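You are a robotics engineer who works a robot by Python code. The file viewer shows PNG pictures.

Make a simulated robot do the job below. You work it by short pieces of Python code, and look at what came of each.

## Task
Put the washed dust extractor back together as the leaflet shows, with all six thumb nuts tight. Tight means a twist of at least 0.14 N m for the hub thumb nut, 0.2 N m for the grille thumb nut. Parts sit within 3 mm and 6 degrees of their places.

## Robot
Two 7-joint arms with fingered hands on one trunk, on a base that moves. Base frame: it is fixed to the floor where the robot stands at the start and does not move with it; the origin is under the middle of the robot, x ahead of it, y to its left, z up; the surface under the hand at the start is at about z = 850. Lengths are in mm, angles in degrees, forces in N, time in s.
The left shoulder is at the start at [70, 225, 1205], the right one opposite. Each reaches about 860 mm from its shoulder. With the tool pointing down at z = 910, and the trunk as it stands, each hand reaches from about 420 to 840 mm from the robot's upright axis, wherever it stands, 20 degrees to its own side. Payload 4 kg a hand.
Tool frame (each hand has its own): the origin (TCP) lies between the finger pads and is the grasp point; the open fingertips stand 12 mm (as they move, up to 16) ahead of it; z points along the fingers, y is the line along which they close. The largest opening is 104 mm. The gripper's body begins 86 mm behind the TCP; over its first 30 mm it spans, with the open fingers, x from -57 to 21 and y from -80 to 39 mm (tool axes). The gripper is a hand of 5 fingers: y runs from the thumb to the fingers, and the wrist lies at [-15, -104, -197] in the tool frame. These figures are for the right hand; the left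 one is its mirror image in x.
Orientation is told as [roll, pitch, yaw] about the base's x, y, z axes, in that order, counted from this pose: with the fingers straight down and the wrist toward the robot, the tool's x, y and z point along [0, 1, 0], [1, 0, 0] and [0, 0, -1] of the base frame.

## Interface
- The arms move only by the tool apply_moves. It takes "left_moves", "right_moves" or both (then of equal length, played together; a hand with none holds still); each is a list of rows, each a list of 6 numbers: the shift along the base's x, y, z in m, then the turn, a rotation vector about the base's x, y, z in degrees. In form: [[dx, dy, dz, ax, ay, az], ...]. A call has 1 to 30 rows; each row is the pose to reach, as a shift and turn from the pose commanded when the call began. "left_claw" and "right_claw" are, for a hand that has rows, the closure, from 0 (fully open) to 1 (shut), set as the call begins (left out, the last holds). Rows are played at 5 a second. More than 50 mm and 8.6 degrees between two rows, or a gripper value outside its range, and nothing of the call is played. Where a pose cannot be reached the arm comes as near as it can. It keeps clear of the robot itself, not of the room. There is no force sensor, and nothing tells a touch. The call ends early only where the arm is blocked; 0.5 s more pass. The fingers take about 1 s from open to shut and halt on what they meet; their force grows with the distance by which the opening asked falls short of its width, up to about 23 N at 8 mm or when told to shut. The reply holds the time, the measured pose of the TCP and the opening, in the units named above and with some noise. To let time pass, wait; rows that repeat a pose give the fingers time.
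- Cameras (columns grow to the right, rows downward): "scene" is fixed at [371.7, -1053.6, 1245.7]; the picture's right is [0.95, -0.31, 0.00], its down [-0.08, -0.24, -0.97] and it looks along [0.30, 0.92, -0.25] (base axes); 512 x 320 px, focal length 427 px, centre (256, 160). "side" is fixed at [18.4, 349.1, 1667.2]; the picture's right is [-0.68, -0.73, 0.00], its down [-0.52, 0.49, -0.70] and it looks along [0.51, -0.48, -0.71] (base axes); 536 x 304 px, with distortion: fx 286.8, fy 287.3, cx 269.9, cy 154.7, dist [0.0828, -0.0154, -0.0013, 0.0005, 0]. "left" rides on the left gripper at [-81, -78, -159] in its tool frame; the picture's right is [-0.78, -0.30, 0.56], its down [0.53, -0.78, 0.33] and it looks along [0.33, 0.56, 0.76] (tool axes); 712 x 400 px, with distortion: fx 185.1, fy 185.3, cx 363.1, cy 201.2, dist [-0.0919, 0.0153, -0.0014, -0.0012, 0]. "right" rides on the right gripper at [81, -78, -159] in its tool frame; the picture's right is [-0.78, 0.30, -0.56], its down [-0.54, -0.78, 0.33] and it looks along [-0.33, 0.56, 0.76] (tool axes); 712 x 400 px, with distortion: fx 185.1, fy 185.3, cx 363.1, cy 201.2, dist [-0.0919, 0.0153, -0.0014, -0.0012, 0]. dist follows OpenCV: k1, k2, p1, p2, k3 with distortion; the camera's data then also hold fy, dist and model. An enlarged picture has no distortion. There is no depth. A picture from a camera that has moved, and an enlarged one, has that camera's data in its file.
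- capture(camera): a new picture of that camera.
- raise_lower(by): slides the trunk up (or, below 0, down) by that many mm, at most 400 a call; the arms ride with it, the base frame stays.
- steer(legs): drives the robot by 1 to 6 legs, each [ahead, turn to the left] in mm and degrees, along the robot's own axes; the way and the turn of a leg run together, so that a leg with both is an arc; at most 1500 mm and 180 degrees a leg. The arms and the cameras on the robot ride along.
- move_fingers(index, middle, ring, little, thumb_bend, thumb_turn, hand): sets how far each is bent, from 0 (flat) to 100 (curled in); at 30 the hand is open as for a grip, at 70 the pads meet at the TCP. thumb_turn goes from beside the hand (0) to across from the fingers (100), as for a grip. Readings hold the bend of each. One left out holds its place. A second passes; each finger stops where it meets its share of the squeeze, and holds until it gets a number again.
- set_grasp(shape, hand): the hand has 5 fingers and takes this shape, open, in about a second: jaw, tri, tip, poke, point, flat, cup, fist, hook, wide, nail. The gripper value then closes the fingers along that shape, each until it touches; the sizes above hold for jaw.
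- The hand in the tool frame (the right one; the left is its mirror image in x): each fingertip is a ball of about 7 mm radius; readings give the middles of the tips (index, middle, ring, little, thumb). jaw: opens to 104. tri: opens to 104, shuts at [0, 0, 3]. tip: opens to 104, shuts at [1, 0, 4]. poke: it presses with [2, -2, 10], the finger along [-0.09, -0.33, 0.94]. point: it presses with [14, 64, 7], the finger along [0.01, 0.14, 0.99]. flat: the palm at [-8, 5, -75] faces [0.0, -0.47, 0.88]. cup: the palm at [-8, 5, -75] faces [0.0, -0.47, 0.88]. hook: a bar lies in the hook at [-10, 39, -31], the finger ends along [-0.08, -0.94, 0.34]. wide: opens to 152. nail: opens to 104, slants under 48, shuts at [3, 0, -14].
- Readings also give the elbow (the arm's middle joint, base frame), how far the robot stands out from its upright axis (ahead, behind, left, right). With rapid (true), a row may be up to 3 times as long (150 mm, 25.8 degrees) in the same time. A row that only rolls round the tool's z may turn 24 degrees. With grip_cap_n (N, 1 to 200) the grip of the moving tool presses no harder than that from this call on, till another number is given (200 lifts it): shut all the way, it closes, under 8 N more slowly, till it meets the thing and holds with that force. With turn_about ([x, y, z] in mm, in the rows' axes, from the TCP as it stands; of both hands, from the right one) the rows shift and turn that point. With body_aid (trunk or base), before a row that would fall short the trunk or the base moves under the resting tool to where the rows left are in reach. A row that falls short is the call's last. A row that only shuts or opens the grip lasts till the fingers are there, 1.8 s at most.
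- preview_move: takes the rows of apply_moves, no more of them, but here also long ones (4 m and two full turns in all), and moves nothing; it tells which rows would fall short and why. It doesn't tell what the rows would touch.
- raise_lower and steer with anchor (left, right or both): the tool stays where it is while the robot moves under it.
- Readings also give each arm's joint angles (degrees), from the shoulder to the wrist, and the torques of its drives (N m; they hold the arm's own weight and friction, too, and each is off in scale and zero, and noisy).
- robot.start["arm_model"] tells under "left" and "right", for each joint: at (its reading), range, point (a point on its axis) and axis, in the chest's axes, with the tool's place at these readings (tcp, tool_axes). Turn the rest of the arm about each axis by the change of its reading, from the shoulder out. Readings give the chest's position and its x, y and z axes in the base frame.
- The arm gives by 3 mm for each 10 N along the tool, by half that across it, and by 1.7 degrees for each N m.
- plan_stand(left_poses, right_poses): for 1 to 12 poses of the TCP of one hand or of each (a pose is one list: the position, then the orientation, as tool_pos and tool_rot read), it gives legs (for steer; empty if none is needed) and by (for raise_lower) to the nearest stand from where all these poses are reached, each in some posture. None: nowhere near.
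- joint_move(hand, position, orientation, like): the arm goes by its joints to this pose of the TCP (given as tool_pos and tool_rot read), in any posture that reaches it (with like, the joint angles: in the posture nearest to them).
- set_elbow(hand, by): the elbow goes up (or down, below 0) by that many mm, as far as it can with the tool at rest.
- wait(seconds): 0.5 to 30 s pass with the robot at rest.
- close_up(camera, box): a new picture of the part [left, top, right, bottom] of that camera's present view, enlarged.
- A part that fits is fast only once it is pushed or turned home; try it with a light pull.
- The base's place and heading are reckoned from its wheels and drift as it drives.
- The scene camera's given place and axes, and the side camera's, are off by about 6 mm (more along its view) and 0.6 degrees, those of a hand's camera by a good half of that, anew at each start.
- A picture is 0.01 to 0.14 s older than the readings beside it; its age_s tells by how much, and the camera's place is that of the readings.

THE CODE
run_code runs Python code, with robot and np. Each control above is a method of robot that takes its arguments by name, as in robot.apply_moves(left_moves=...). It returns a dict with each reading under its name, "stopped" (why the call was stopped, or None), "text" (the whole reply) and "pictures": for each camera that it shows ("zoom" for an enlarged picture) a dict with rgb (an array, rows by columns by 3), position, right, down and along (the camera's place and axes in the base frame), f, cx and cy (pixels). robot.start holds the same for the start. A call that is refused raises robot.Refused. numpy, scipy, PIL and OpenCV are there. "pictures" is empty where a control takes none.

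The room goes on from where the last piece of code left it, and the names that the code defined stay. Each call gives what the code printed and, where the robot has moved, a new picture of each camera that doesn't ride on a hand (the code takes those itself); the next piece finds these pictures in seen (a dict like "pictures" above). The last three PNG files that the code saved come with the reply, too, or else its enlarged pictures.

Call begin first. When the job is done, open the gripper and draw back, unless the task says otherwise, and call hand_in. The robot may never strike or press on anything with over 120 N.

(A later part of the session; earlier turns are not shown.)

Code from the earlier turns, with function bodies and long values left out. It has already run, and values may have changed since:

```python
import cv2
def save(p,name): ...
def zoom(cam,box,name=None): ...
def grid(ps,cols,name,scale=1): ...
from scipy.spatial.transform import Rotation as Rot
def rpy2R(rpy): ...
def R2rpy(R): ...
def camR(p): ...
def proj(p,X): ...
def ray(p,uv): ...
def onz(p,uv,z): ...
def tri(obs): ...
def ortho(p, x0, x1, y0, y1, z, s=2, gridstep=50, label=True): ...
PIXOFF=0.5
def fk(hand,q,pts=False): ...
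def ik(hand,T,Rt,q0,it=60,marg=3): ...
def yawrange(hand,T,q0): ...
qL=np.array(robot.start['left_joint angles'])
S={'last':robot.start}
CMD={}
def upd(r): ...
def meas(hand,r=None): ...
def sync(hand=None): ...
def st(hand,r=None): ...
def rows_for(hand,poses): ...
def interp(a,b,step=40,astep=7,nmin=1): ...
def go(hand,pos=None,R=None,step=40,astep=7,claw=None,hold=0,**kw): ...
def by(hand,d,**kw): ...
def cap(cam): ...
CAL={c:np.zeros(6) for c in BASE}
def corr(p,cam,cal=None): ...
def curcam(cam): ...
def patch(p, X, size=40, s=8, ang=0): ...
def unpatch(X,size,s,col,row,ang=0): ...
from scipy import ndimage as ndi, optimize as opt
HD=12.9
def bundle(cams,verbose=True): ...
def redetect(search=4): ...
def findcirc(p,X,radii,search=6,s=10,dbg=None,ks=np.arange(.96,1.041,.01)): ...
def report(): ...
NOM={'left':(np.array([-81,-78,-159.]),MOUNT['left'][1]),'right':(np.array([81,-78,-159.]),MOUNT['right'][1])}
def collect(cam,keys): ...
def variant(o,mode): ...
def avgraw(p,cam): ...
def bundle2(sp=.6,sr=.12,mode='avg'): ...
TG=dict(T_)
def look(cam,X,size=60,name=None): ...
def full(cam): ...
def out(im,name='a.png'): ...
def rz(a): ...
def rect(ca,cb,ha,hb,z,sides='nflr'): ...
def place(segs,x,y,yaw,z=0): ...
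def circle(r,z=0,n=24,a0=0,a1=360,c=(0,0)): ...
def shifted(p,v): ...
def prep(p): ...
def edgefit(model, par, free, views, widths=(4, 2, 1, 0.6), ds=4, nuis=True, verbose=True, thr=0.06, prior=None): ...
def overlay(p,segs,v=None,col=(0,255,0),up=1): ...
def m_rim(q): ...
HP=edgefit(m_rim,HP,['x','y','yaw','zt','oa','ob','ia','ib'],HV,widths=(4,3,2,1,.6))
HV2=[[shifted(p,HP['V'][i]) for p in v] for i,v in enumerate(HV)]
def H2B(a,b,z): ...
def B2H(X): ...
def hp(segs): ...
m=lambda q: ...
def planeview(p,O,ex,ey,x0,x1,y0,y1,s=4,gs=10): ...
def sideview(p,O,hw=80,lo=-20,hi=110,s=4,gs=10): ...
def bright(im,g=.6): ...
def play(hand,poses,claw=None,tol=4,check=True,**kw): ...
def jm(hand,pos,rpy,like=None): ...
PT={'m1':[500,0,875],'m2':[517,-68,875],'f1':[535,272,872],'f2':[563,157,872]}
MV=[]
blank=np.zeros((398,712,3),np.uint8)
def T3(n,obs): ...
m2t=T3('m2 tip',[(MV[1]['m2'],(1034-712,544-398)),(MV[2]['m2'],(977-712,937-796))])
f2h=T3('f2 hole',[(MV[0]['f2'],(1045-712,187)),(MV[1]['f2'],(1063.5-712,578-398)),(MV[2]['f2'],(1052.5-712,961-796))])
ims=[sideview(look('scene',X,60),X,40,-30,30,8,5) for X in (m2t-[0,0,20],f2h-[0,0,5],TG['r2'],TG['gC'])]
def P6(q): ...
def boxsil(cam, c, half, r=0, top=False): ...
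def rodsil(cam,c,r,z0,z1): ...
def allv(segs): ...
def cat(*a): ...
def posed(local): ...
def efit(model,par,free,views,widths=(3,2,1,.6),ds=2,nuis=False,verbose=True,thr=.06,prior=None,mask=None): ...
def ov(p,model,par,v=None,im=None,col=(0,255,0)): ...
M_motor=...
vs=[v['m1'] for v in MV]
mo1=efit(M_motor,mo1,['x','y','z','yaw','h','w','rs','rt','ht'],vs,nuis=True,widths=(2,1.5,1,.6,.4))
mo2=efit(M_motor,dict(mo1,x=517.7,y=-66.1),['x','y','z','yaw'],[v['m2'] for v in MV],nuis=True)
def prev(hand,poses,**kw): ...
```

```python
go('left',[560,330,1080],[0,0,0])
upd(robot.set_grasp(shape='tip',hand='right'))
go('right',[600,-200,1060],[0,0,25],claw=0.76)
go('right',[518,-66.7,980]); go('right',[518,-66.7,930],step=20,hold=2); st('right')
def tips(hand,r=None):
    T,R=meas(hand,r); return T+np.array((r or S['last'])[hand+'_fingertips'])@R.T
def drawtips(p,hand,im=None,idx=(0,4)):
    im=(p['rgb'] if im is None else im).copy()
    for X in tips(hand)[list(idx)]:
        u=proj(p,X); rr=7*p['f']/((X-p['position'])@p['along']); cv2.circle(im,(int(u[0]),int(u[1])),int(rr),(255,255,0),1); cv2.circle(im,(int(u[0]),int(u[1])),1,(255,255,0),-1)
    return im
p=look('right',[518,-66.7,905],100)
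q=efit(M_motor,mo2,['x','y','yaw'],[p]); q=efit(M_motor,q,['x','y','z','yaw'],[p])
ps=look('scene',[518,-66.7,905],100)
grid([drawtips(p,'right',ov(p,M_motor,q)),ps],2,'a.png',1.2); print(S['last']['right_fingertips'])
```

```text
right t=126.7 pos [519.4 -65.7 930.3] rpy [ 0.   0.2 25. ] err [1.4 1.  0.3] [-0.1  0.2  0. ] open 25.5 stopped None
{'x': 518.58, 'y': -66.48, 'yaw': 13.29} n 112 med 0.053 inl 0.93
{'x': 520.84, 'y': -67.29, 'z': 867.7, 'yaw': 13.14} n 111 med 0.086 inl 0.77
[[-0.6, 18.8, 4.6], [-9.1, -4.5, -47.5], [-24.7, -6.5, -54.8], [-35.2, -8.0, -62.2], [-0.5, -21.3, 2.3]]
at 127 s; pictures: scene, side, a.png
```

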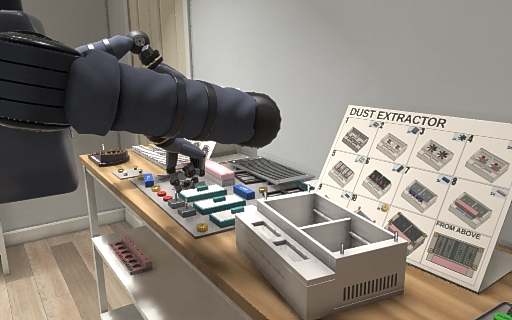

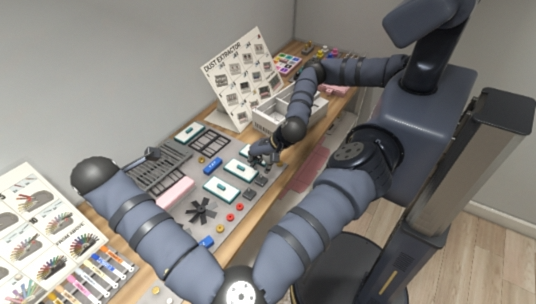

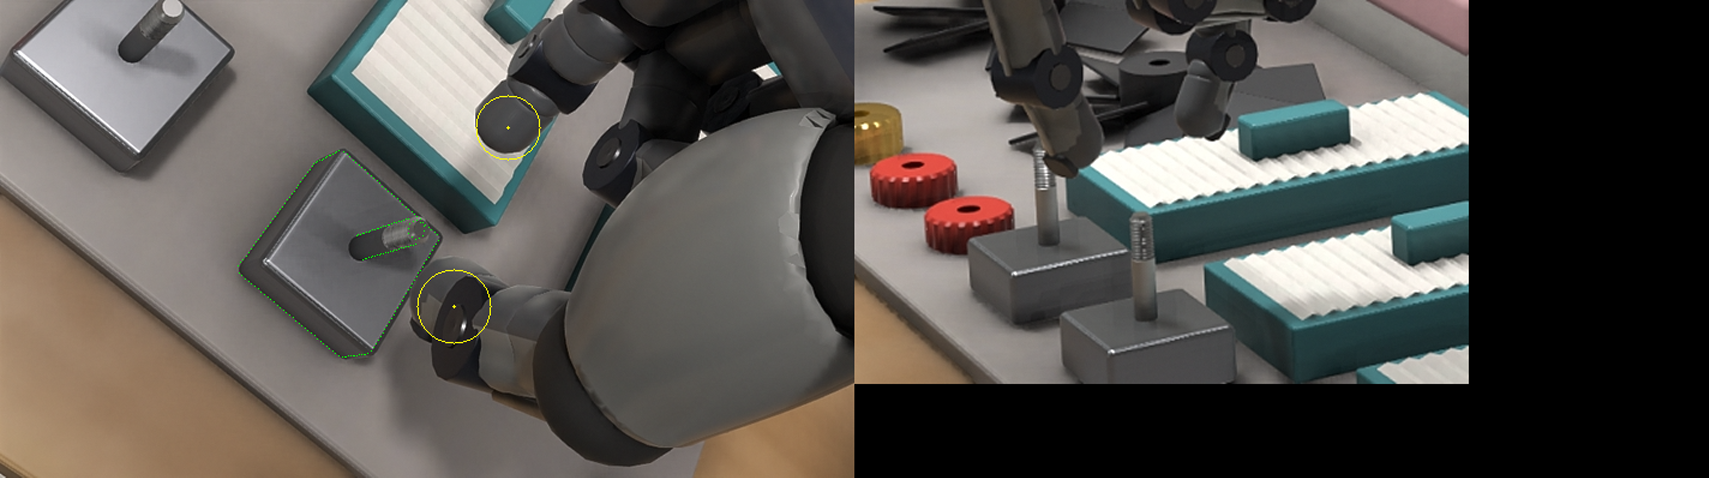

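```python
go('right',[518,-66.7,898],step=10,hold=2); st('right')
p1=look('right',[518,-66.7,895],90); im1=drawtips(p1,'right')
r=go('right',claw=1.0,hold=5,grip_cap_n=12); st('right'); print(r['right_fingertips'])
p2=look('right',[518,-66.7,895],90); im2=drawtips(p2,'right')
by('right',[0,0,25],step=8,hold=2); st('right'); print(S['last']['right_fingertips'])
p3=look('right',[518,-66.7,915],90); ps=look('scene',[518,-66.7,910],90)
grid([im1,im2,p3,ps],2,'a.png')
```

```text
right t=128.0 pos [517.9 -66.9 899.4] rpy [ 0.   0.2 25. ] err [-0.1 -0.2  1.4] [-0.1  0.2  0. ] open 25.5 stopped None
right t=130.7 pos [517.7 -66.7 899.5] rpy [ 0.   0.2 25. ] err [-0.3  0.   1.5] [-0.1  0.2  0. ] open 0.0 stopped None
[[3.9, -1.8, 1.7], [-8.8, -2.9, -59.2], [-25.1, -6.1, -65.8], [-37.2, -5.5, -70.0], [-3.0, -5.6, 1.4]]
right t=132.6 pos [517.8 -66.6 922.5] rpy [ 0.   0.2 25. ] err [-0.2  0.1 -0.5] [-0.1  0.2  0. ] open 0.0 stopped None
[[2.5, -1.4, 1.9], [-8.5, -4.3, -51.9], [-24.8, -5.4, -60.2], [-35.9, -8.4, -66.1], [-1.4, -7.4, 3.4]]
at 133 s; pictures: scene, side, a.png
```

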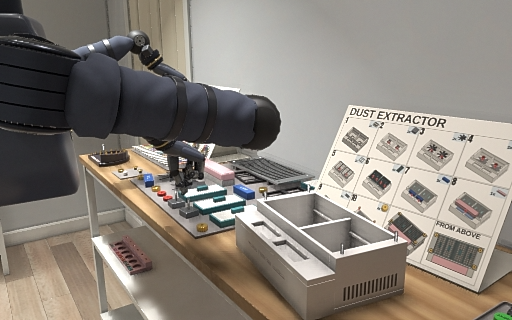

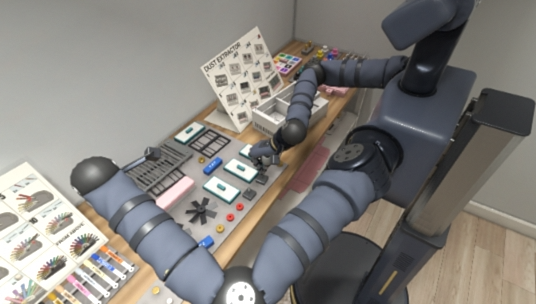

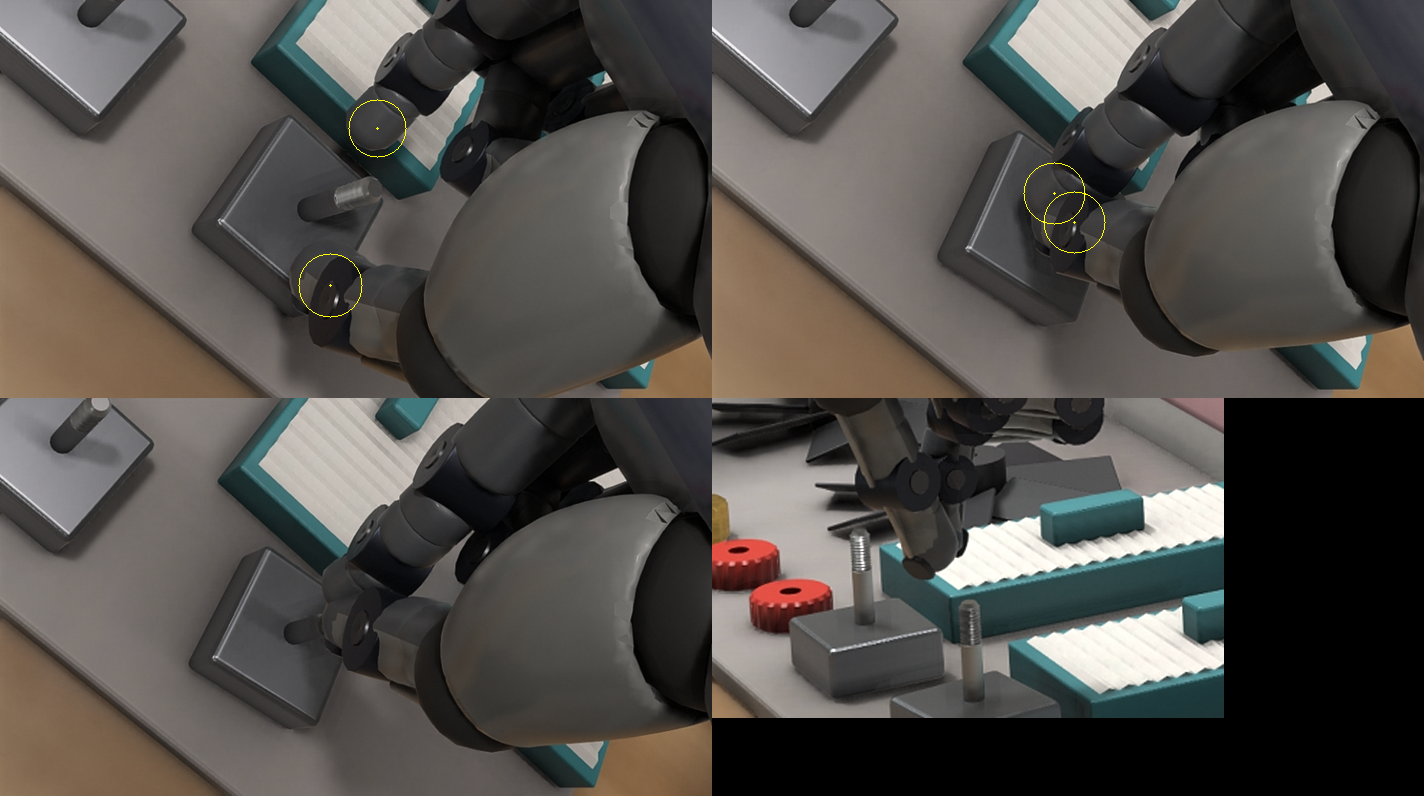

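```python
go('right',[518,-66.7,945],[0,0,13],claw=0.5,hold=4,grip_cap_n=200); st('right')
p=look('right',[520,-72,880],90)
Y=onz(p,(356,200),874)
out(patch(p,[520,-72,874],80,8),'b.png')
def search(model,par,views,grid_,free,**kw):
    best=None
    for d in grid_:
        q=dict(par)
        for k,v in d.items(): q[k]+=v
        try: q=efit(model,q,free,views,verbose=False,**kw)
        except Exception as e: continue
        if best is None or q['inl']*q['n']>best['inl']*best['n']: best=q
    print({k:round(float(best[k]),2) for k in free},best['n'],round(best['inl'],2)); return best
q=search(M_motor,mo2,[p],[dict(x=a,y=b,yaw=c) for a in (-3,0,3) for b in (-8,-4) for c in (-10,0,10)],['x','y','yaw'],widths=(4,2,1,.6))
out(drawtips(p,'right',ov(p,M_motor,q)))
```

```text
right t=136.2 pos [517.3 -66.4 943.8] rpy [ 0.1  0.1 13.2] err [-0.7  0.3 -1.2] [0.1 0.1 0.2] open 51.6 stopped None
{'x': 522.43, 'y': -74.4, 'yaw': 20.98} 108 0.96
at 136 s; pictures: scene, side, b.png, a.png
```

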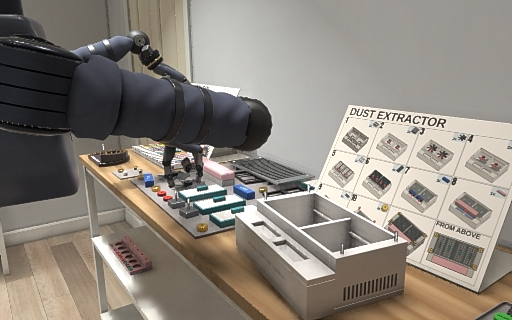

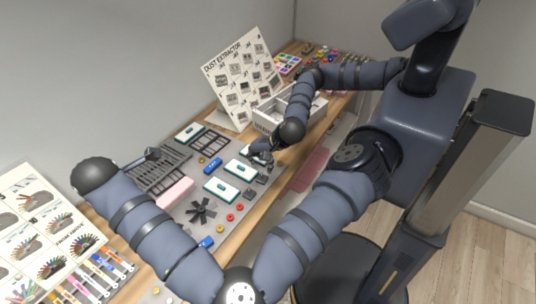

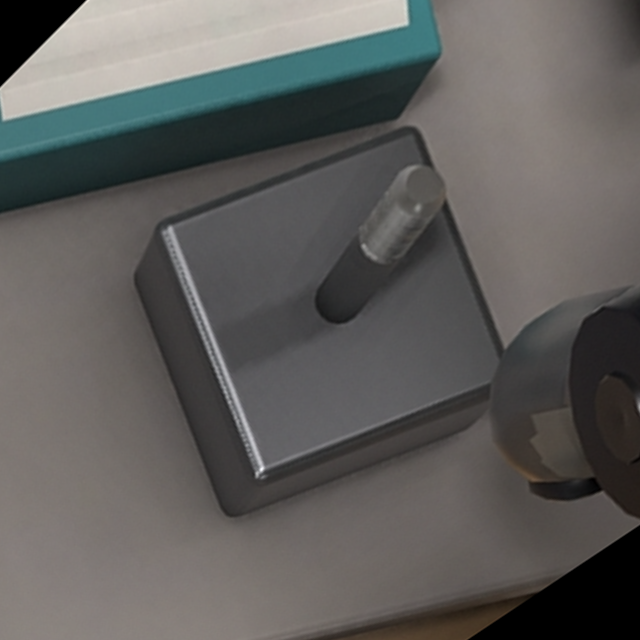

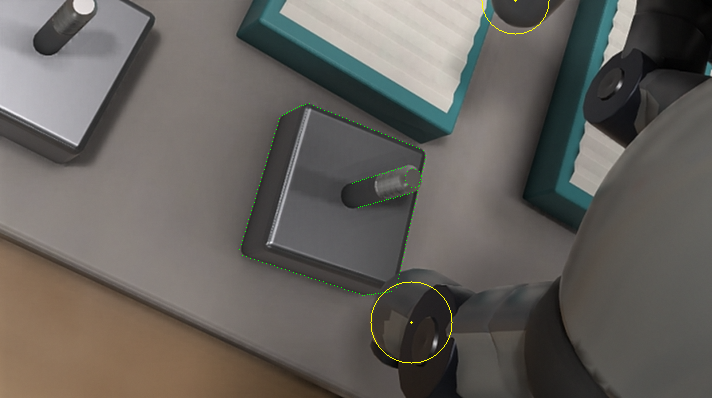

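```python
mo2=q
def tool_at(X,R,off):  # TCP so that base point X lies at tool offset off
    return np.array(X,float)-R@np.array(off,float)
def fine(hand,pos,R=None,n=2,tol=.5,**kw):
    # go so that the reading meets pos
    pos=np.array(pos,float); go(hand,pos,R,hold=2,**kw)
    return meas(hand)[0]-pos
Rg=rpy2R([0,0,mo2['yaw']+90])
go('right',tool_at([mo2['x'],mo2['y'],940],Rg,[3,-.5,0]),Rg,claw=0.53,hold=2); st('right')
p=look('right',[mo2['x'],mo2['y'],885],100); q=efit(M_motor,mo2,['x','y','yaw'],[p])
im1=drawtips(p,'right',ov(p,M_motor,q))
go('right',tool_at([q['x'],q['y'],890],Rg,[3,-.5,0]),Rg,step=15,hold=2); st('right')
p=look('right',[mo2['x'],mo2['y'],885],100); q=efit(M_motor,q,['x','y','yaw'],[p])
ps=look('scene',[mo2['x'],mo2['y'],895],100)
T,R=meas('right'); print('motor in tool',R.T@(np.array([q['x'],q['y'],q['z']])-T),S['last']['right_fingertips'])
grid([im1,drawtips(p,'right',ov(p,M_motor,q)),ps],2,'a.png')
```

```text
right t=139.5 pos [526.1 -72.7 940. ] rpy [  0.1   0.  111. ] err [1.  0.2 0. ] [-0.   0.1  0. ] open 48.5 stopped None
{'x': 521.86, 'y': -74.07, 'yaw': 20.92} n 112 med 0.052 inl 0.96
right t=140.8 pos [524.8 -73.9 889.9] rpy [  0.1   0.  110.9] err [ 0.3 -1.4 -0.1] [-0.   0.1 -0.1] open 48.5 stopped None
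{'x': 521.84, 'y': -74.26, 'yaw': 20.91} n 107 med 0.058 inl 0.92
motor in tool [ 2.86444777  0.71562523 16.22449358] [[0.8, 31.6, 3.8], [-9.0, -3.6, -46.9], [-24.6, -7.2, -55.5], [-36.3, -7.9, -62.7], [0.2, -32.9, 2.1]]
at 141 s; pictures: scene, side, a.png
```

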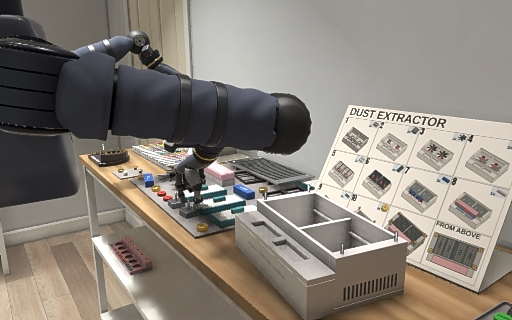

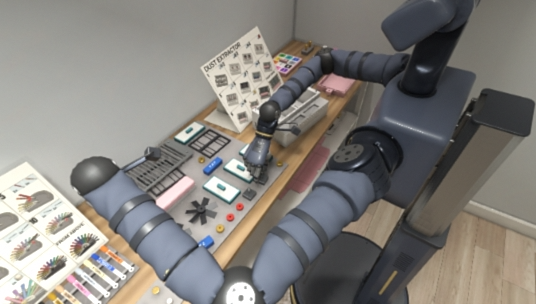

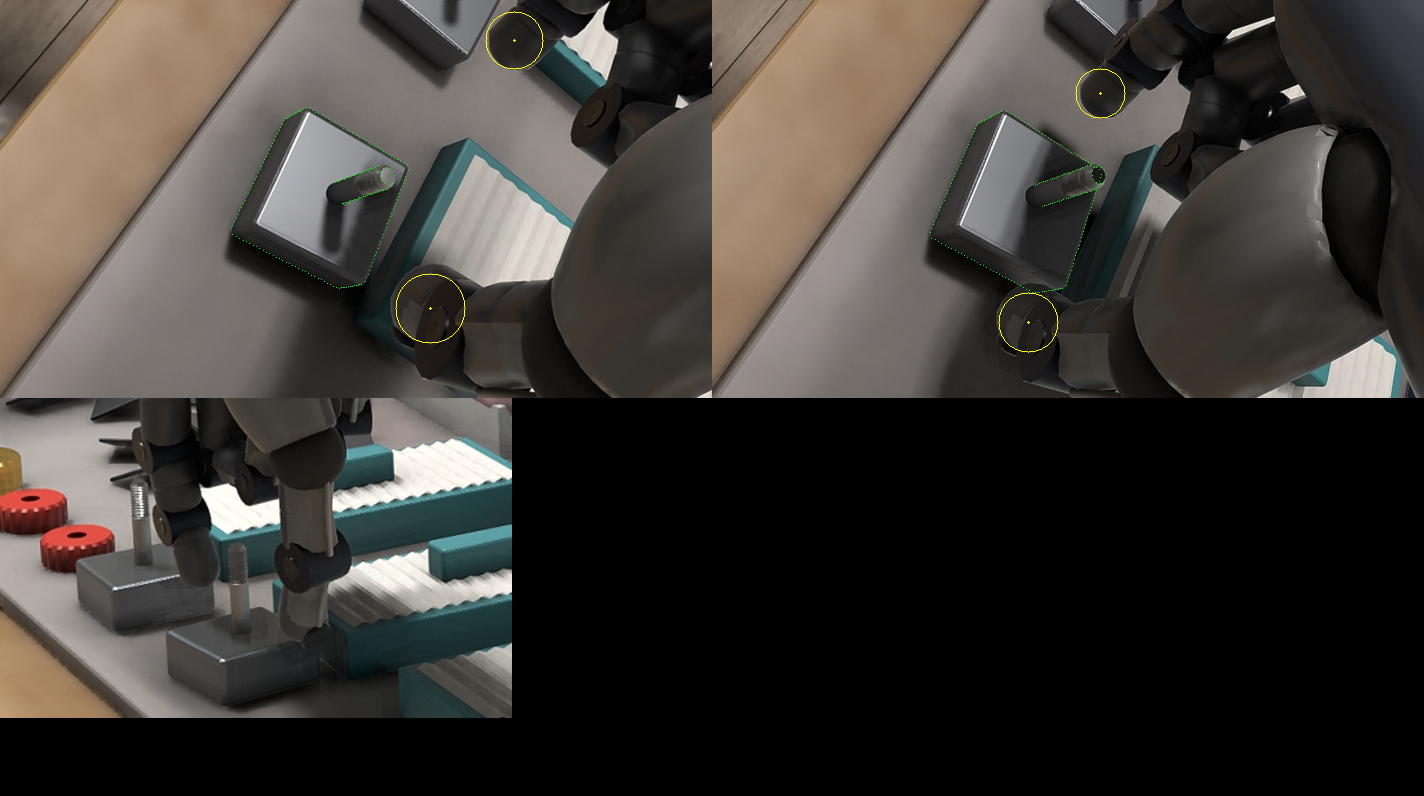

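```python
go('right',CMD['right'][0]+[0,0.8,-16.6],step=8,hold=2); st('right')
r=go('right',claw=1.0,hold=3,grip_cap_n=15); st('right'); print(r['right_fingertips'])
p=look('right',[q['x'],q['y'],885],90); q1=efit(M_motor,q,['x','y','yaw'],[p]); im1=drawtips(p,'right',ov(p,M_motor,q1))
def inhand(hand,q):
    T,R=meas(hand); t,Ro=P6(q); return R.T@(t-T),R.T@Ro
def outhand(hand,g,q,pose=None):
    T,R=pose or meas(hand); t=T+R@g[0]; e=Rot.from_matrix(R@g[1]).as_euler('xyz',degrees=True)
    return dict(q,x=t[0],y=t[1],z=t[2],rx=e[0],ry=e[1],yaw=e[2])
G=inhand('right',q1); print(G[0])
by('right',[0,0,30],step=8,hold=2); st('right'); print(S['last']['right_fingertips'])
q2=outhand('right',G,q1); p=look('right',[q2['x'],q2['y'],q2['z']+10],90)
q3=efit(M_motor,q2,['x','y','yaw','rx','ry','z'],[p],prior={'z':.1}); print(inhand('right',q3)[0])
ps=look('scene',[q2['x'],q2['y'],q2['z']+5],90)
grid([im1,ov(p,M_motor,q3),ps],2,'a.png')
```

```text
right t=141.9 pos [525.1 -71.2 873.2] rpy [  0.1   0.  110.9] err [ 0.6  0.5 -0.2] [-0.   0.1 -0.1] open 48.5 stopped None
right t=143.8 pos [525.1 -71.2 872.9] rpy [  0.1   0.  110.9] err [ 0.6  0.5 -0.5] [-0.   0.1 -0.1] open 31.7 stopped None
[[1.0, 21.4, 4.2], [-8.6, -2.9, -54.7], [-24.8, -7.0, -62.9], [-36.7, -7.0, -68.0], [0.0, -22.9, 3.4]]
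{'x': 521.8, 'y': -73.4, 'yaw': 21.64} n 110 med 0.072 inl 0.9
[ 3.86751353 -0.87961838 -0.77378163]
right t=145.2 pos [526.7 -71.2 901.7] rpy [  0.1   0.  110.9] err [ 2.2  0.5 -1.7] [-0.   0.1 -0.1] open 30.9 stopped None
[[0.1, 21.1, 3.4], [-9.0, -2.5, -59.0], [-24.9, -3.4, -66.1], [-37.1, -4.6, -71.6], [0.0, -22.9, 3.4]]
{'x': 522.4, 'y': -71.74, 'yaw': 20.08, 'rx': -0.28, 'ry': -0.8, 'z': 902.53} n 109 med 0.098 inl 0.87
[ 4.20919494  1.0275213  -0.82629876]
at 145 s; pictures: scene, side, a.png
```

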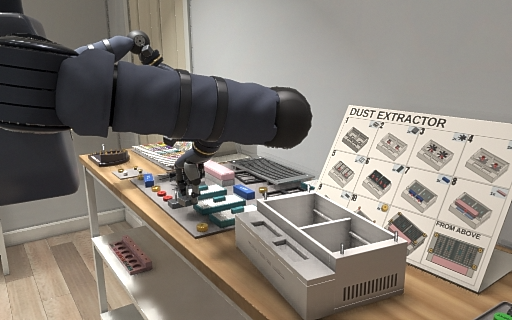

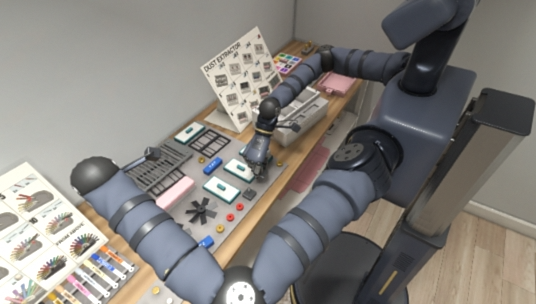

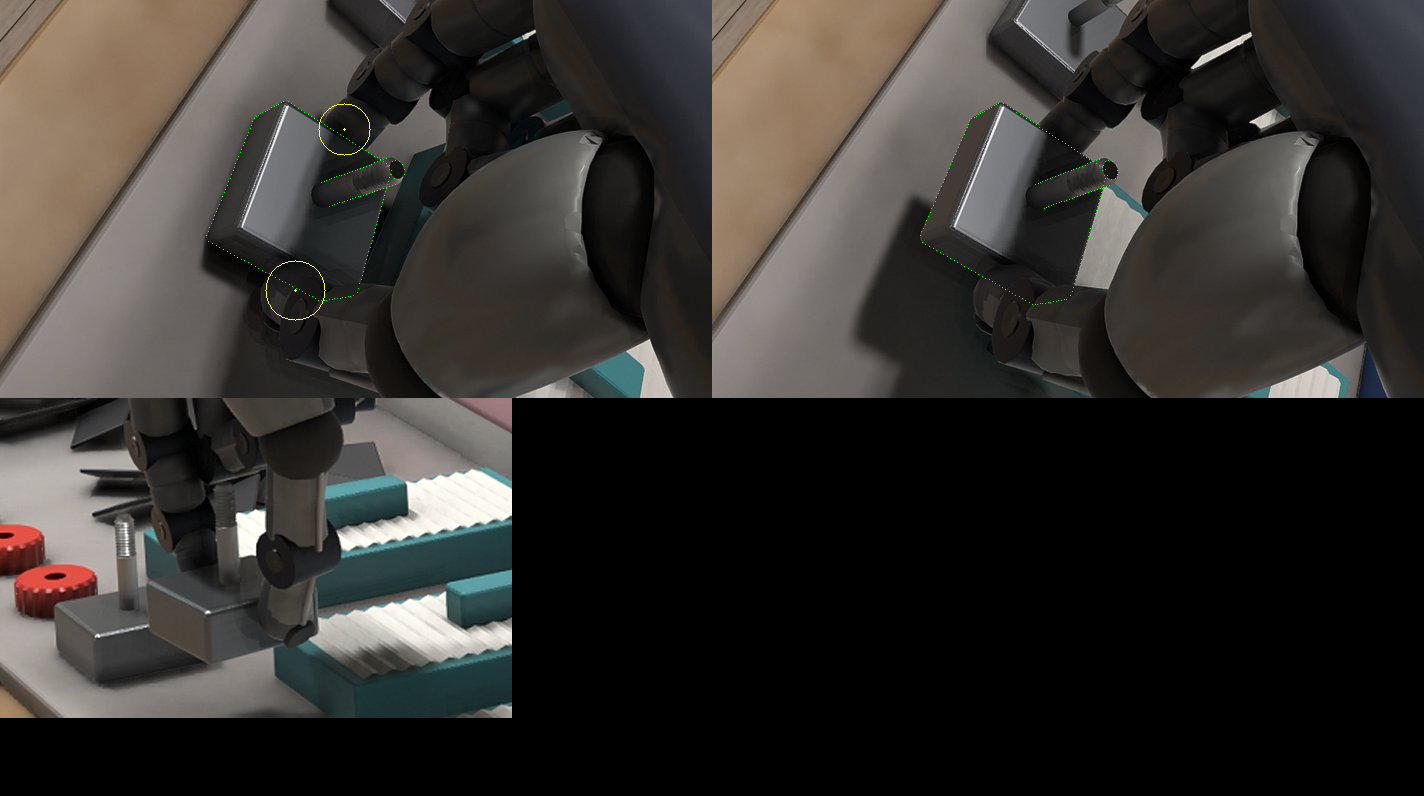

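```python
def toolof(p):
    # tool pose implied by a (corrected) hand picture
    cam=p['cam']; c=CAL[cam]; Rc=camR(p)@Rot.from_rotvec(c[3:],degrees=True).as_matrix().T; pos=p['position']-Rc@c[:3]
    R=Rc@NOM[cam][1].T; return pos-R@NOM[cam][0],R
def inhand(p,q):
    T,R=toolof(p); t,Ro=P6(q); return R.T@(t-T),R.T@Ro
def outhand(pose,g,q):
    T,R=pose; t=T+R@g[0]; e=Rot.from_matrix(R@g[1]).as_euler('xyz',degrees=True)
    return dict(q,x=t[0],y=t[1],z=t[2],rx=e[0],ry=e[1],yaw=e[2])
G=inhand(p,q3); MO=q3; print(G[0])
HPARTS={'seat':True,'div':True,'deck':True}
def hlocal(q,c):
    h=HP; z=h['zt']; s=rect(0,0,h['oa'],h['ob'],0)+rect(0,0,h['ia'],h['ib'],0)
    if HPARTS['seat']: s+=rect(0,65.9,h['so'],h['so'],h['zs']-z)+rect(0,-65.9,h['so'],h['so'],h['zs']-z)
    if HPARTS['div']: s+=rect(0,0,63.4,h['dw'],h['zv']-z,'lr')
    if HPARTS['deck']: s+=rect((-69.24+h['da'])/2,0,(-69.24-h['da'])/2,146.6,h['zd']-z,'nlr')
    return allv(s)
M_house=posed(hlocal)
def HQ(): return dict(x=HP['x'],y=HP['y'],z=HP['zt'],yaw=HP['yaw'])
def hfix(ps,widths=(2,1.2,.7,.5),verbose=True):
    ps=[p for p in ps if p is not None]
    q=efit(M_house,HQ(),[],[ps],nuis=True,widths=widths,ds=4,verbose=False)
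    if verbose: print('cam fix',q['V'][0].round(2),'n',q['n'],'inl',round(q['inl'],2))
    return [shifted(p,q['V'][0]) for p in ps]
def want(g,t,Ro): # tool pose that puts the held thing at t,Ro
    R=Ro@g[1].T; return np.array(t,float)-R@g[0],R
by('right',[0,0,110],step=25)
T,R=want(G,H2B(0,-65.9,1010),rz(HP['yaw'])); print(T,R2rpy(R))
go('right',T,R,step=30); go('right',T-[0,0,35],R,step=20,hold=2); st('right')
ps=hfix([look('right',H2B(0,-40,930),260),look('right',H2B(0,-65.9,867),110),look('right',meas('right')[0]+[0,0,8],90)])
q=efit(M_motor,outhand(toolof(ps[2]),G,MO),['x','y','yaw','rx','ry','z'],[ps[2]],prior={'z':.05}); print(B2H(P6(q)[0]),inhand(ps[2],q)[0])
grid([ov(ps[0],M_house,HQ()),ov(ps[1],M_house,HQ()),ov(ps[2],M_motor,q)],2,'a.png',1.2); print(S['last']['right_elbow'],S['last']['right_joint angles'])
```

```text
[ 3.21763144  0.43127611 -0.65563533]
[ 730.96329331 -459.38380826 1009.29487036] [ 0.84635876 -0.27174052 96.43152634]
right t=151.0 pos [ 730.6 -460.5  975.2] rpy [ 0.9 -0.1 96.6] err [-0.4 -1.1  0.9] [-0.2  0.   0.2] open 29.9 stopped None
cam fix [ 0.68  0.08  0.26 -0.02 -0.02 -0.09] n 505 inl 0.47
{'x': 728.28, 'y': -461.25, 'yaw': 10.27, 'rx': -0.45, 'ry': -0.97, 'z': 974.27} n 109 med 0.057 inl 0.83
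[  0.35787326 -67.88072172 974.26606318] [ 2.88738305 -0.04213396 -0.65921426]
[505.3, -735.3, 1185.9] [81.8, 64.3, -85.2, 89.3, 120.3, -70.1, -65.5]
at 151 s; pictures: scene, side, a.png
```

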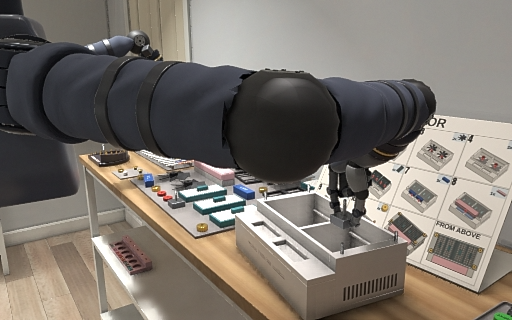

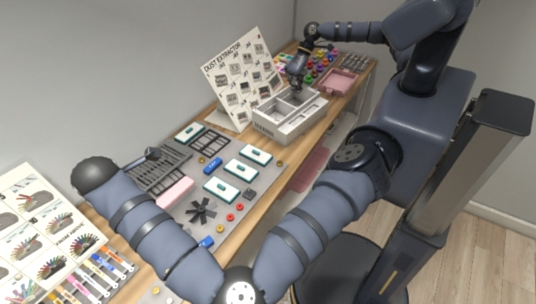

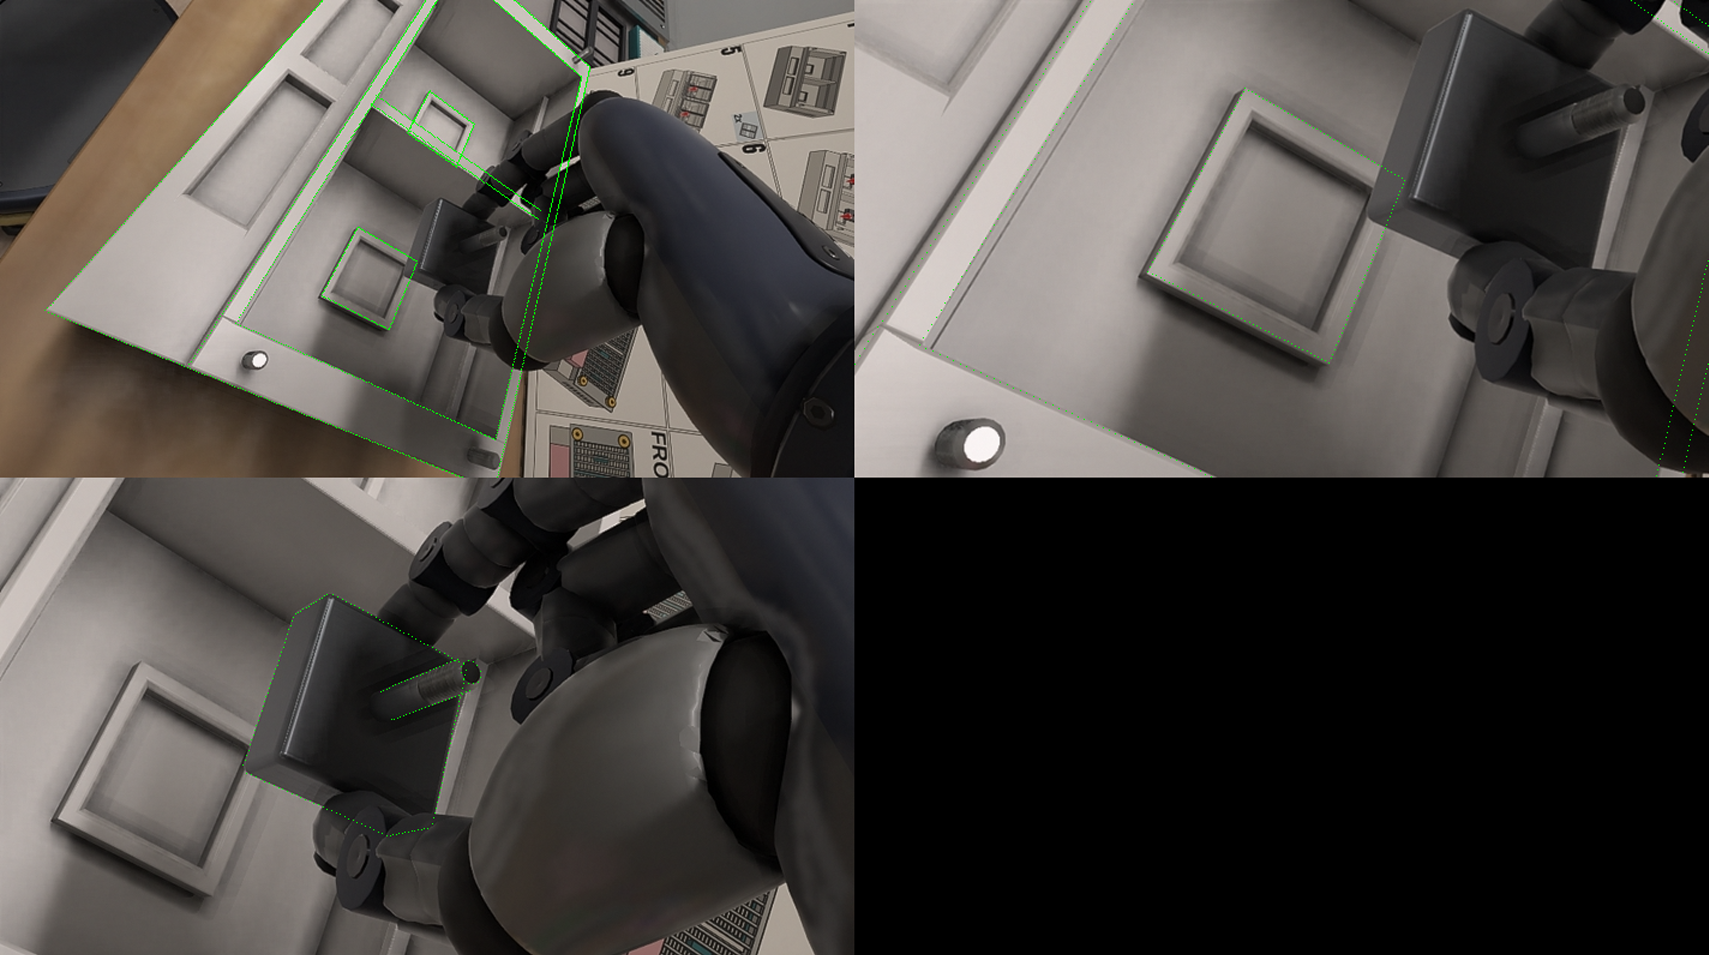

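```python
print(S['last']['right_fingertips'])
def seatm(q,c):
    s=[]
    for b in (65.9,-65.9): s+=rect(0,b,q['so'],q['so'],q['zs'])+rect(0,b,q['si'],q['si'],q['zs'])
    return hp(s),np.ones(len(s),bool)
qs=efit(seatm,dict(so=23.8,si=20,zs=866.8),['so','si','zs'],HV2+[ps[:2]],widths=(1,.6,.4),nuis=False)
HP.update(so=qs['so'],si=qs['si'],zs=qs['zs'])
out(planeview(ps[1],H2B(0,-65.9,HP['zs']),rz(HP['yaw'])@[0,-1,0],rz(HP['yaw'])@[1,0,0],-32,32,-32,32,12,4),'b.png')
def servo(hand,q,t,Ro,dz=0,**kw):
    # q: the held thing as measured; move it to t,Ro
    t0,Rq=P6(q); dR=Ro@Rq.T; Tc,Rc=CMD[hand]; Tm=S['Ttrue']
    Tn=np.array(t,float)+dR@(Tm-t0)
    return go(hand,Tc+(Tn-Tm),dR@Rc,**kw)
def see_motor(b):
    global G
    ps=hfix([look('right',H2B(0,b*.6,930),260),look('right',meas('right')[0]+[0,0,0],120)])
    S['Ttrue']=toolof(ps[1])[0]
    q=search(M_motor,outhand(toolof(ps[1]),G,MO),[ps[1]],[dict(yaw=a) for a in (-3,0,3)],['x','y','yaw','rx','ry','z'],prior={'z':.05},widths=(2,1,.6)); G=inhand(ps[1],q)
    print('in housing',B2H(P6(q)[0]).round(2),'yaw',round(q['yaw']-HP['yaw'],2),'in hand',G[0].round(2),S['last']['right_opening'])
    return ps,q
G=inhand(ps[2],q); S['Ttrue']=toolof(ps[2])[0]
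servo('right',q,H2B(0,-65.9,950),rz(HP['yaw']),step=15); by('right',[0,0,-35],step=15,hold=1); st('right')
ps,q=see_motor(-66)
grid([ov(ps[0],M_house,HQ()),ov(ps[1],M_motor,q,im=ov(ps[1],M_house,HQ()))],2,'a.png',1.2)
```

```text
[[0.9, 20.9, 4.5], [-9.0, -2.5, -59.0], [-24.9, -3.4, -66.1], [-37.1, -4.6, -71.6], [-1.5, -23.9, 3.3]]
{'so': 23.76, 'si': 19.96, 'zs': 867.48} n 3045 med 0.255 inl 0.39
right t=152.9 pos [ 730.9 -457.8  914.6] rpy [ 1.9 -0.6 92. ] err [ 0.5 -0.1 -0.4] [-0.1  0.1  0.2] open 30.6 stopped None
cam fix [-0.4   0.04 -0.3  -0.18 -0.16 -0.09] n 463 inl 0.51
{'x': 726.55, 'y': -458.46, 'yaw': 2.0, 'rx': -0.29, 'ry': 1.0, 'z': 914.34} 106 0.9
in housing [ -1.08 -64.93 914.34] yaw -3.65 in hand [ 4.08  0.46 -0.61] 30.6
at 153 s; pictures: scene, side, b.png, a.png
```

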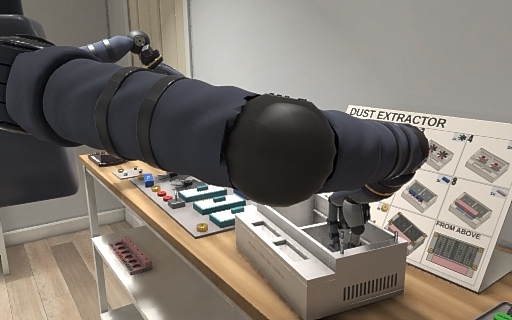

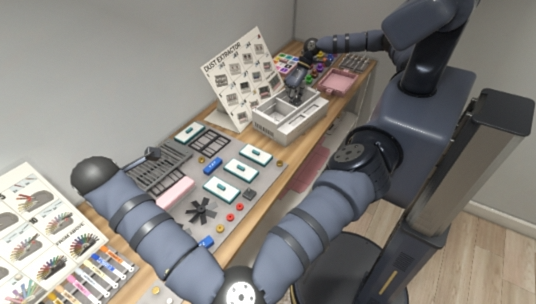

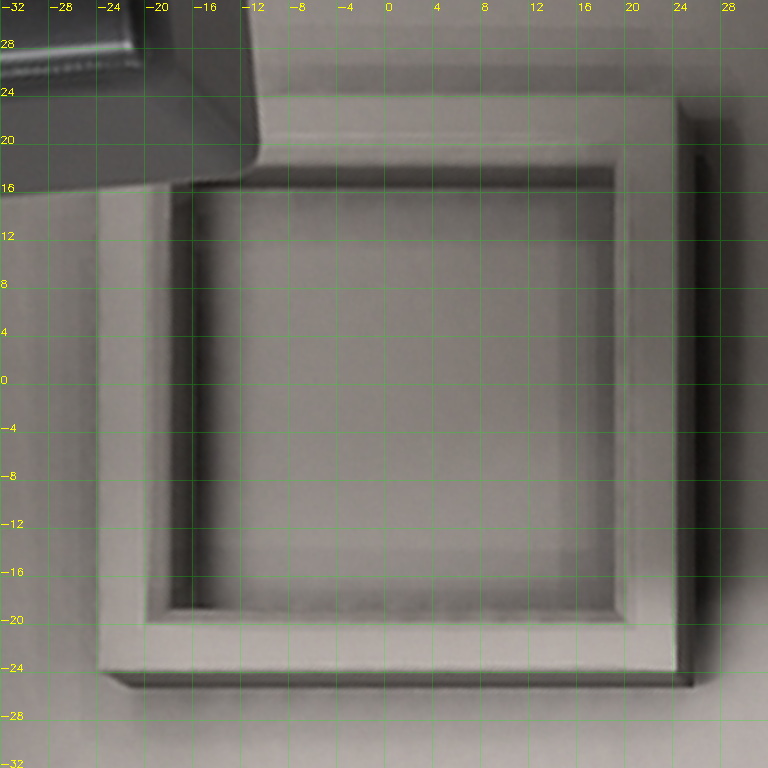

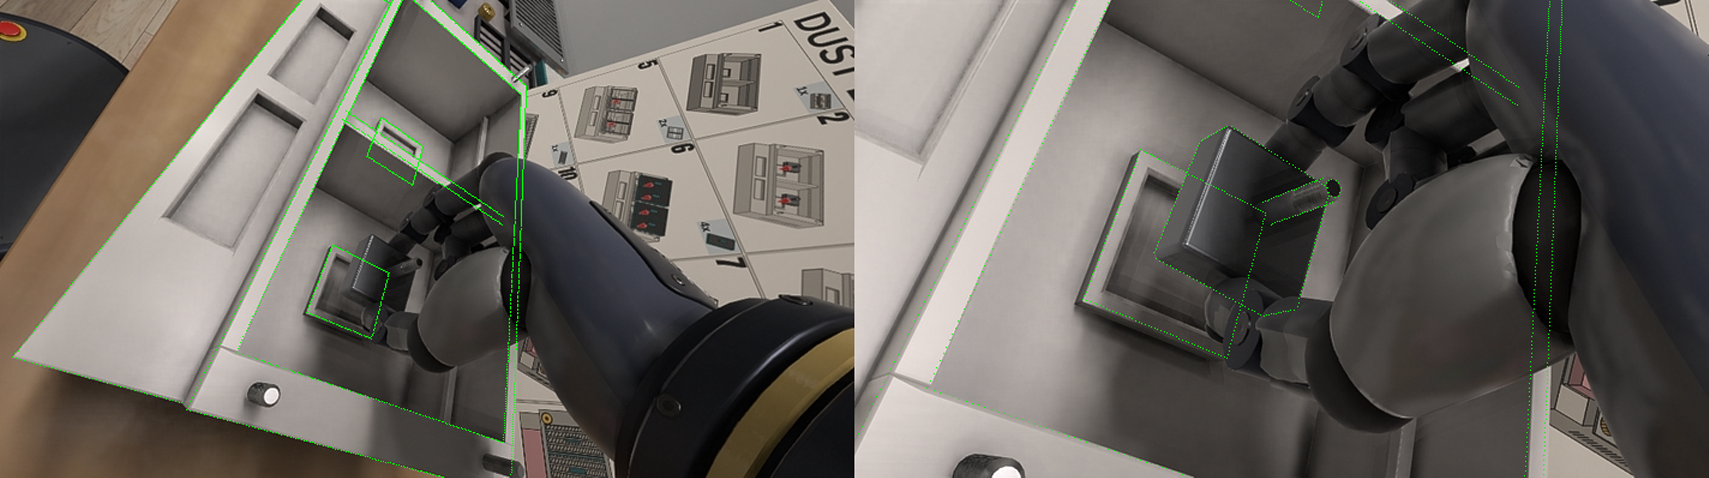

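```python
servo('right',q,H2B(0,-65.9,886),rz(HP['yaw']-1),step=10,hold=1); st('right')
ps,q=see_motor(-66); print(S['last']['right_fingertips'])
pp=look('scene',H2B(0,-66,945),200)
grid([ov(ps[1],M_motor,q,im=ov(ps[1],M_house,HQ())),pp],2,'a.png',1.3)
```

```text
right t=153.9 pos [ 732.1 -458.9  886.4] rpy [ 1.  -1.2 94.5] err [ 0.5 -0.6 -0.3] [0.2 0.2 0. ] open 30.6 stopped None
cam fix [-0.26  0.46 -0.29 -0.04 -0.13 -0.09] n 468 inl 0.48
{'x': 727.72, 'y': -458.39, 'yaw': 3.55, 'rx': 0.39, 'ry': 0.41, 'z': 886.47} 107 0.9
in housing [  0.08 -64.98 886.47] yaw -2.1 in hand [ 4.42  0.47 -0.62] 30.6
[[0.9, 20.9, 4.5], [-9.0, -2.5, -59.0], [-24.9, -3.4, -66.1], [-37.1, -4.6, -71.6], [1.1, -23.6, 3.3]]
at 154 s; pictures: scene, side, a.png
```

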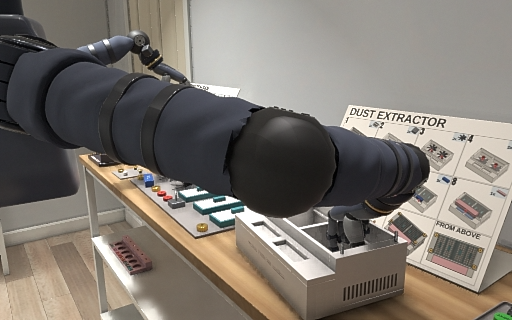

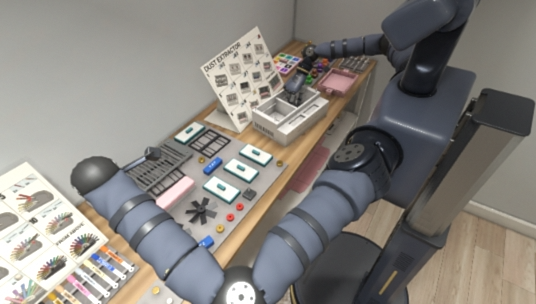

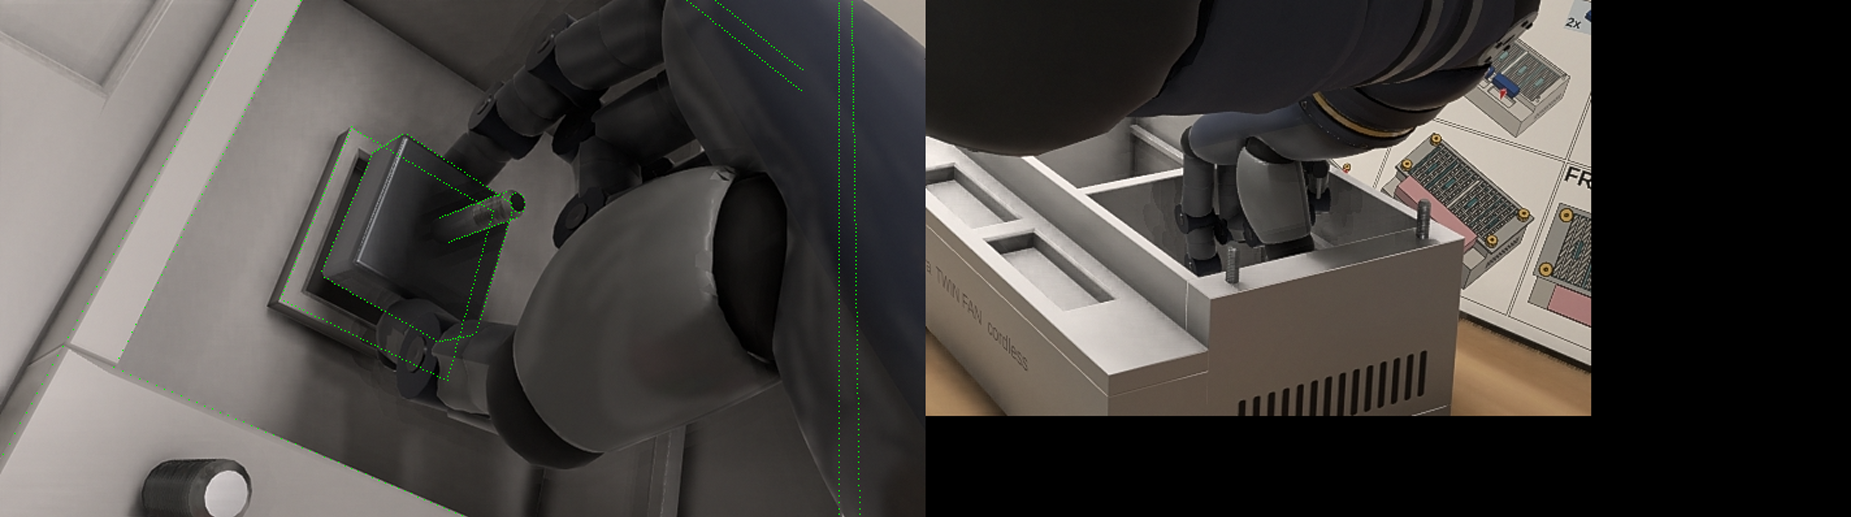

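```python
servo('right',q,H2B(0,-65.9,884),rz(HP['yaw']),step=3,hold=1); by('right',[0,0,-5.5],step=2,hold=2); st('right')
ps,q=see_motor(-66); print(S['last']['right_fingertips'])
out(cv2.resize(bright(ov(ps[1],M_motor,q,im=ov(ps[1],M_house,HQ())),.7),None,fx=1.5,fy=1.5))
```

```text
right t=155.6 pos [ 732.5 -458.3  880.9] rpy [ 0.3 -0.6 96.5] err [0.9 0.8 2.1] [ 0.1 -0.1 -0.1] open 30.6 stopped None
cam fix [-0.5  -0.13 -0.3  -0.23 -0.11 -0.06] n 442 inl 0.4
{'x': 727.79, 'y': -459.82, 'yaw': 7.02, 'rx': -0.52, 'ry': 0.41, 'z': 880.35} 108 0.69
in housing [  0.01 -66.41 880.35] yaw 1.36 in hand [ 4.36  0.47 -0.62] 30.6
[[0.9, 20.9, 4.5], [-9.0, -2.5, -59.0], [-24.9, -3.4, -66.1], [-37.1, -4.6, -71.6], [1.1, -23.9, 3.2]]
at 156 s; pictures: scene, side, a.png
```

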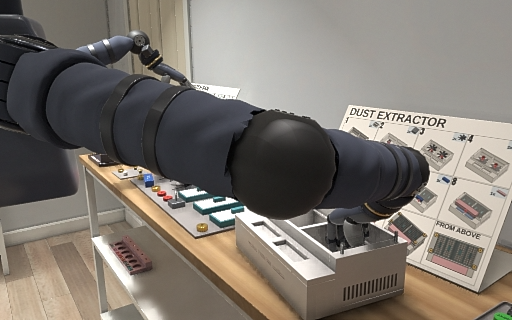

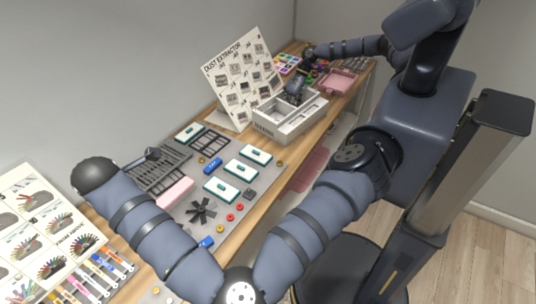

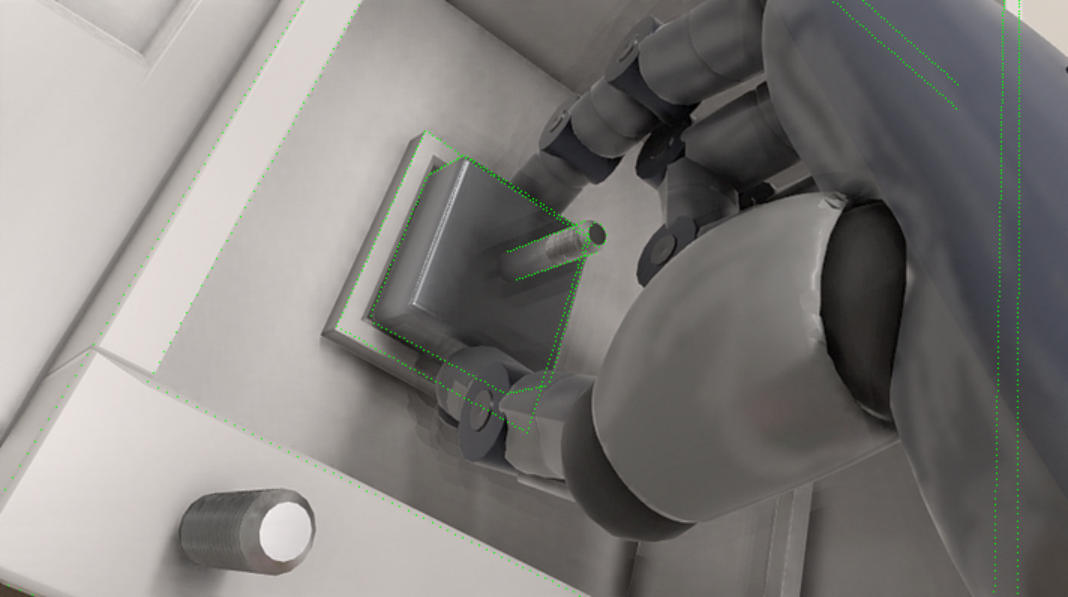

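```python
by('right',[0,0,-1.5],step=2,hold=1); st('right')
go('right',claw=0.58,hold=4); st('right')
by('right',[0,0,20],step=7); by('right',[0,0,85],step=25,hold=1); st('right')
ps=hfix([look('right',H2B(0,-40,930),260),look('right',H2B(0,-65.9,880),90)])
X=H2B(0,-65.9,876.5); q=efit(M_motor,dict(MO,x=X[0],y=X[1],z=X[2],yaw=HP['yaw'],rx=0,ry=0),['z','yaw'],[ps[1]])
out(cv2.resize(bright(ov(ps[1],M_motor,q,im=ov(ps[1],M_house,HQ())),.7),None,fx=1.5,fy=1.5))
```

```text
right t=156.1 pos [ 732.5 -458.2  880.8] rpy [ 0.3 -0.7 96.5] err [0.9 0.9 3.5] [ 0.2 -0.1 -0.1] open 30.6 stopped None
right t=158.1 pos [ 731.9 -458.5  877.2] rpy [ 0.3 -0.6 96.6] err [ 0.3  0.6 -0.1] [ 0.1 -0.1  0. ] open 43.6 stopped None
right t=160.3 pos [ 731.5 -458.8  984.1] rpy [ 0.3 -0.6 96.5] err [-0.1  0.3  1.8] [ 0.1 -0.1 -0.1] open 43.6 stopped None
cam fix [ 0.02 -0.21 -0.54 -0.18  0.01 -0.04] n 408 inl 0.44
{'z': 874.74, 'yaw': 6.02} n 101 med 0.215 inl 0.48
at 160 s; pictures: scene, side, a.png
```

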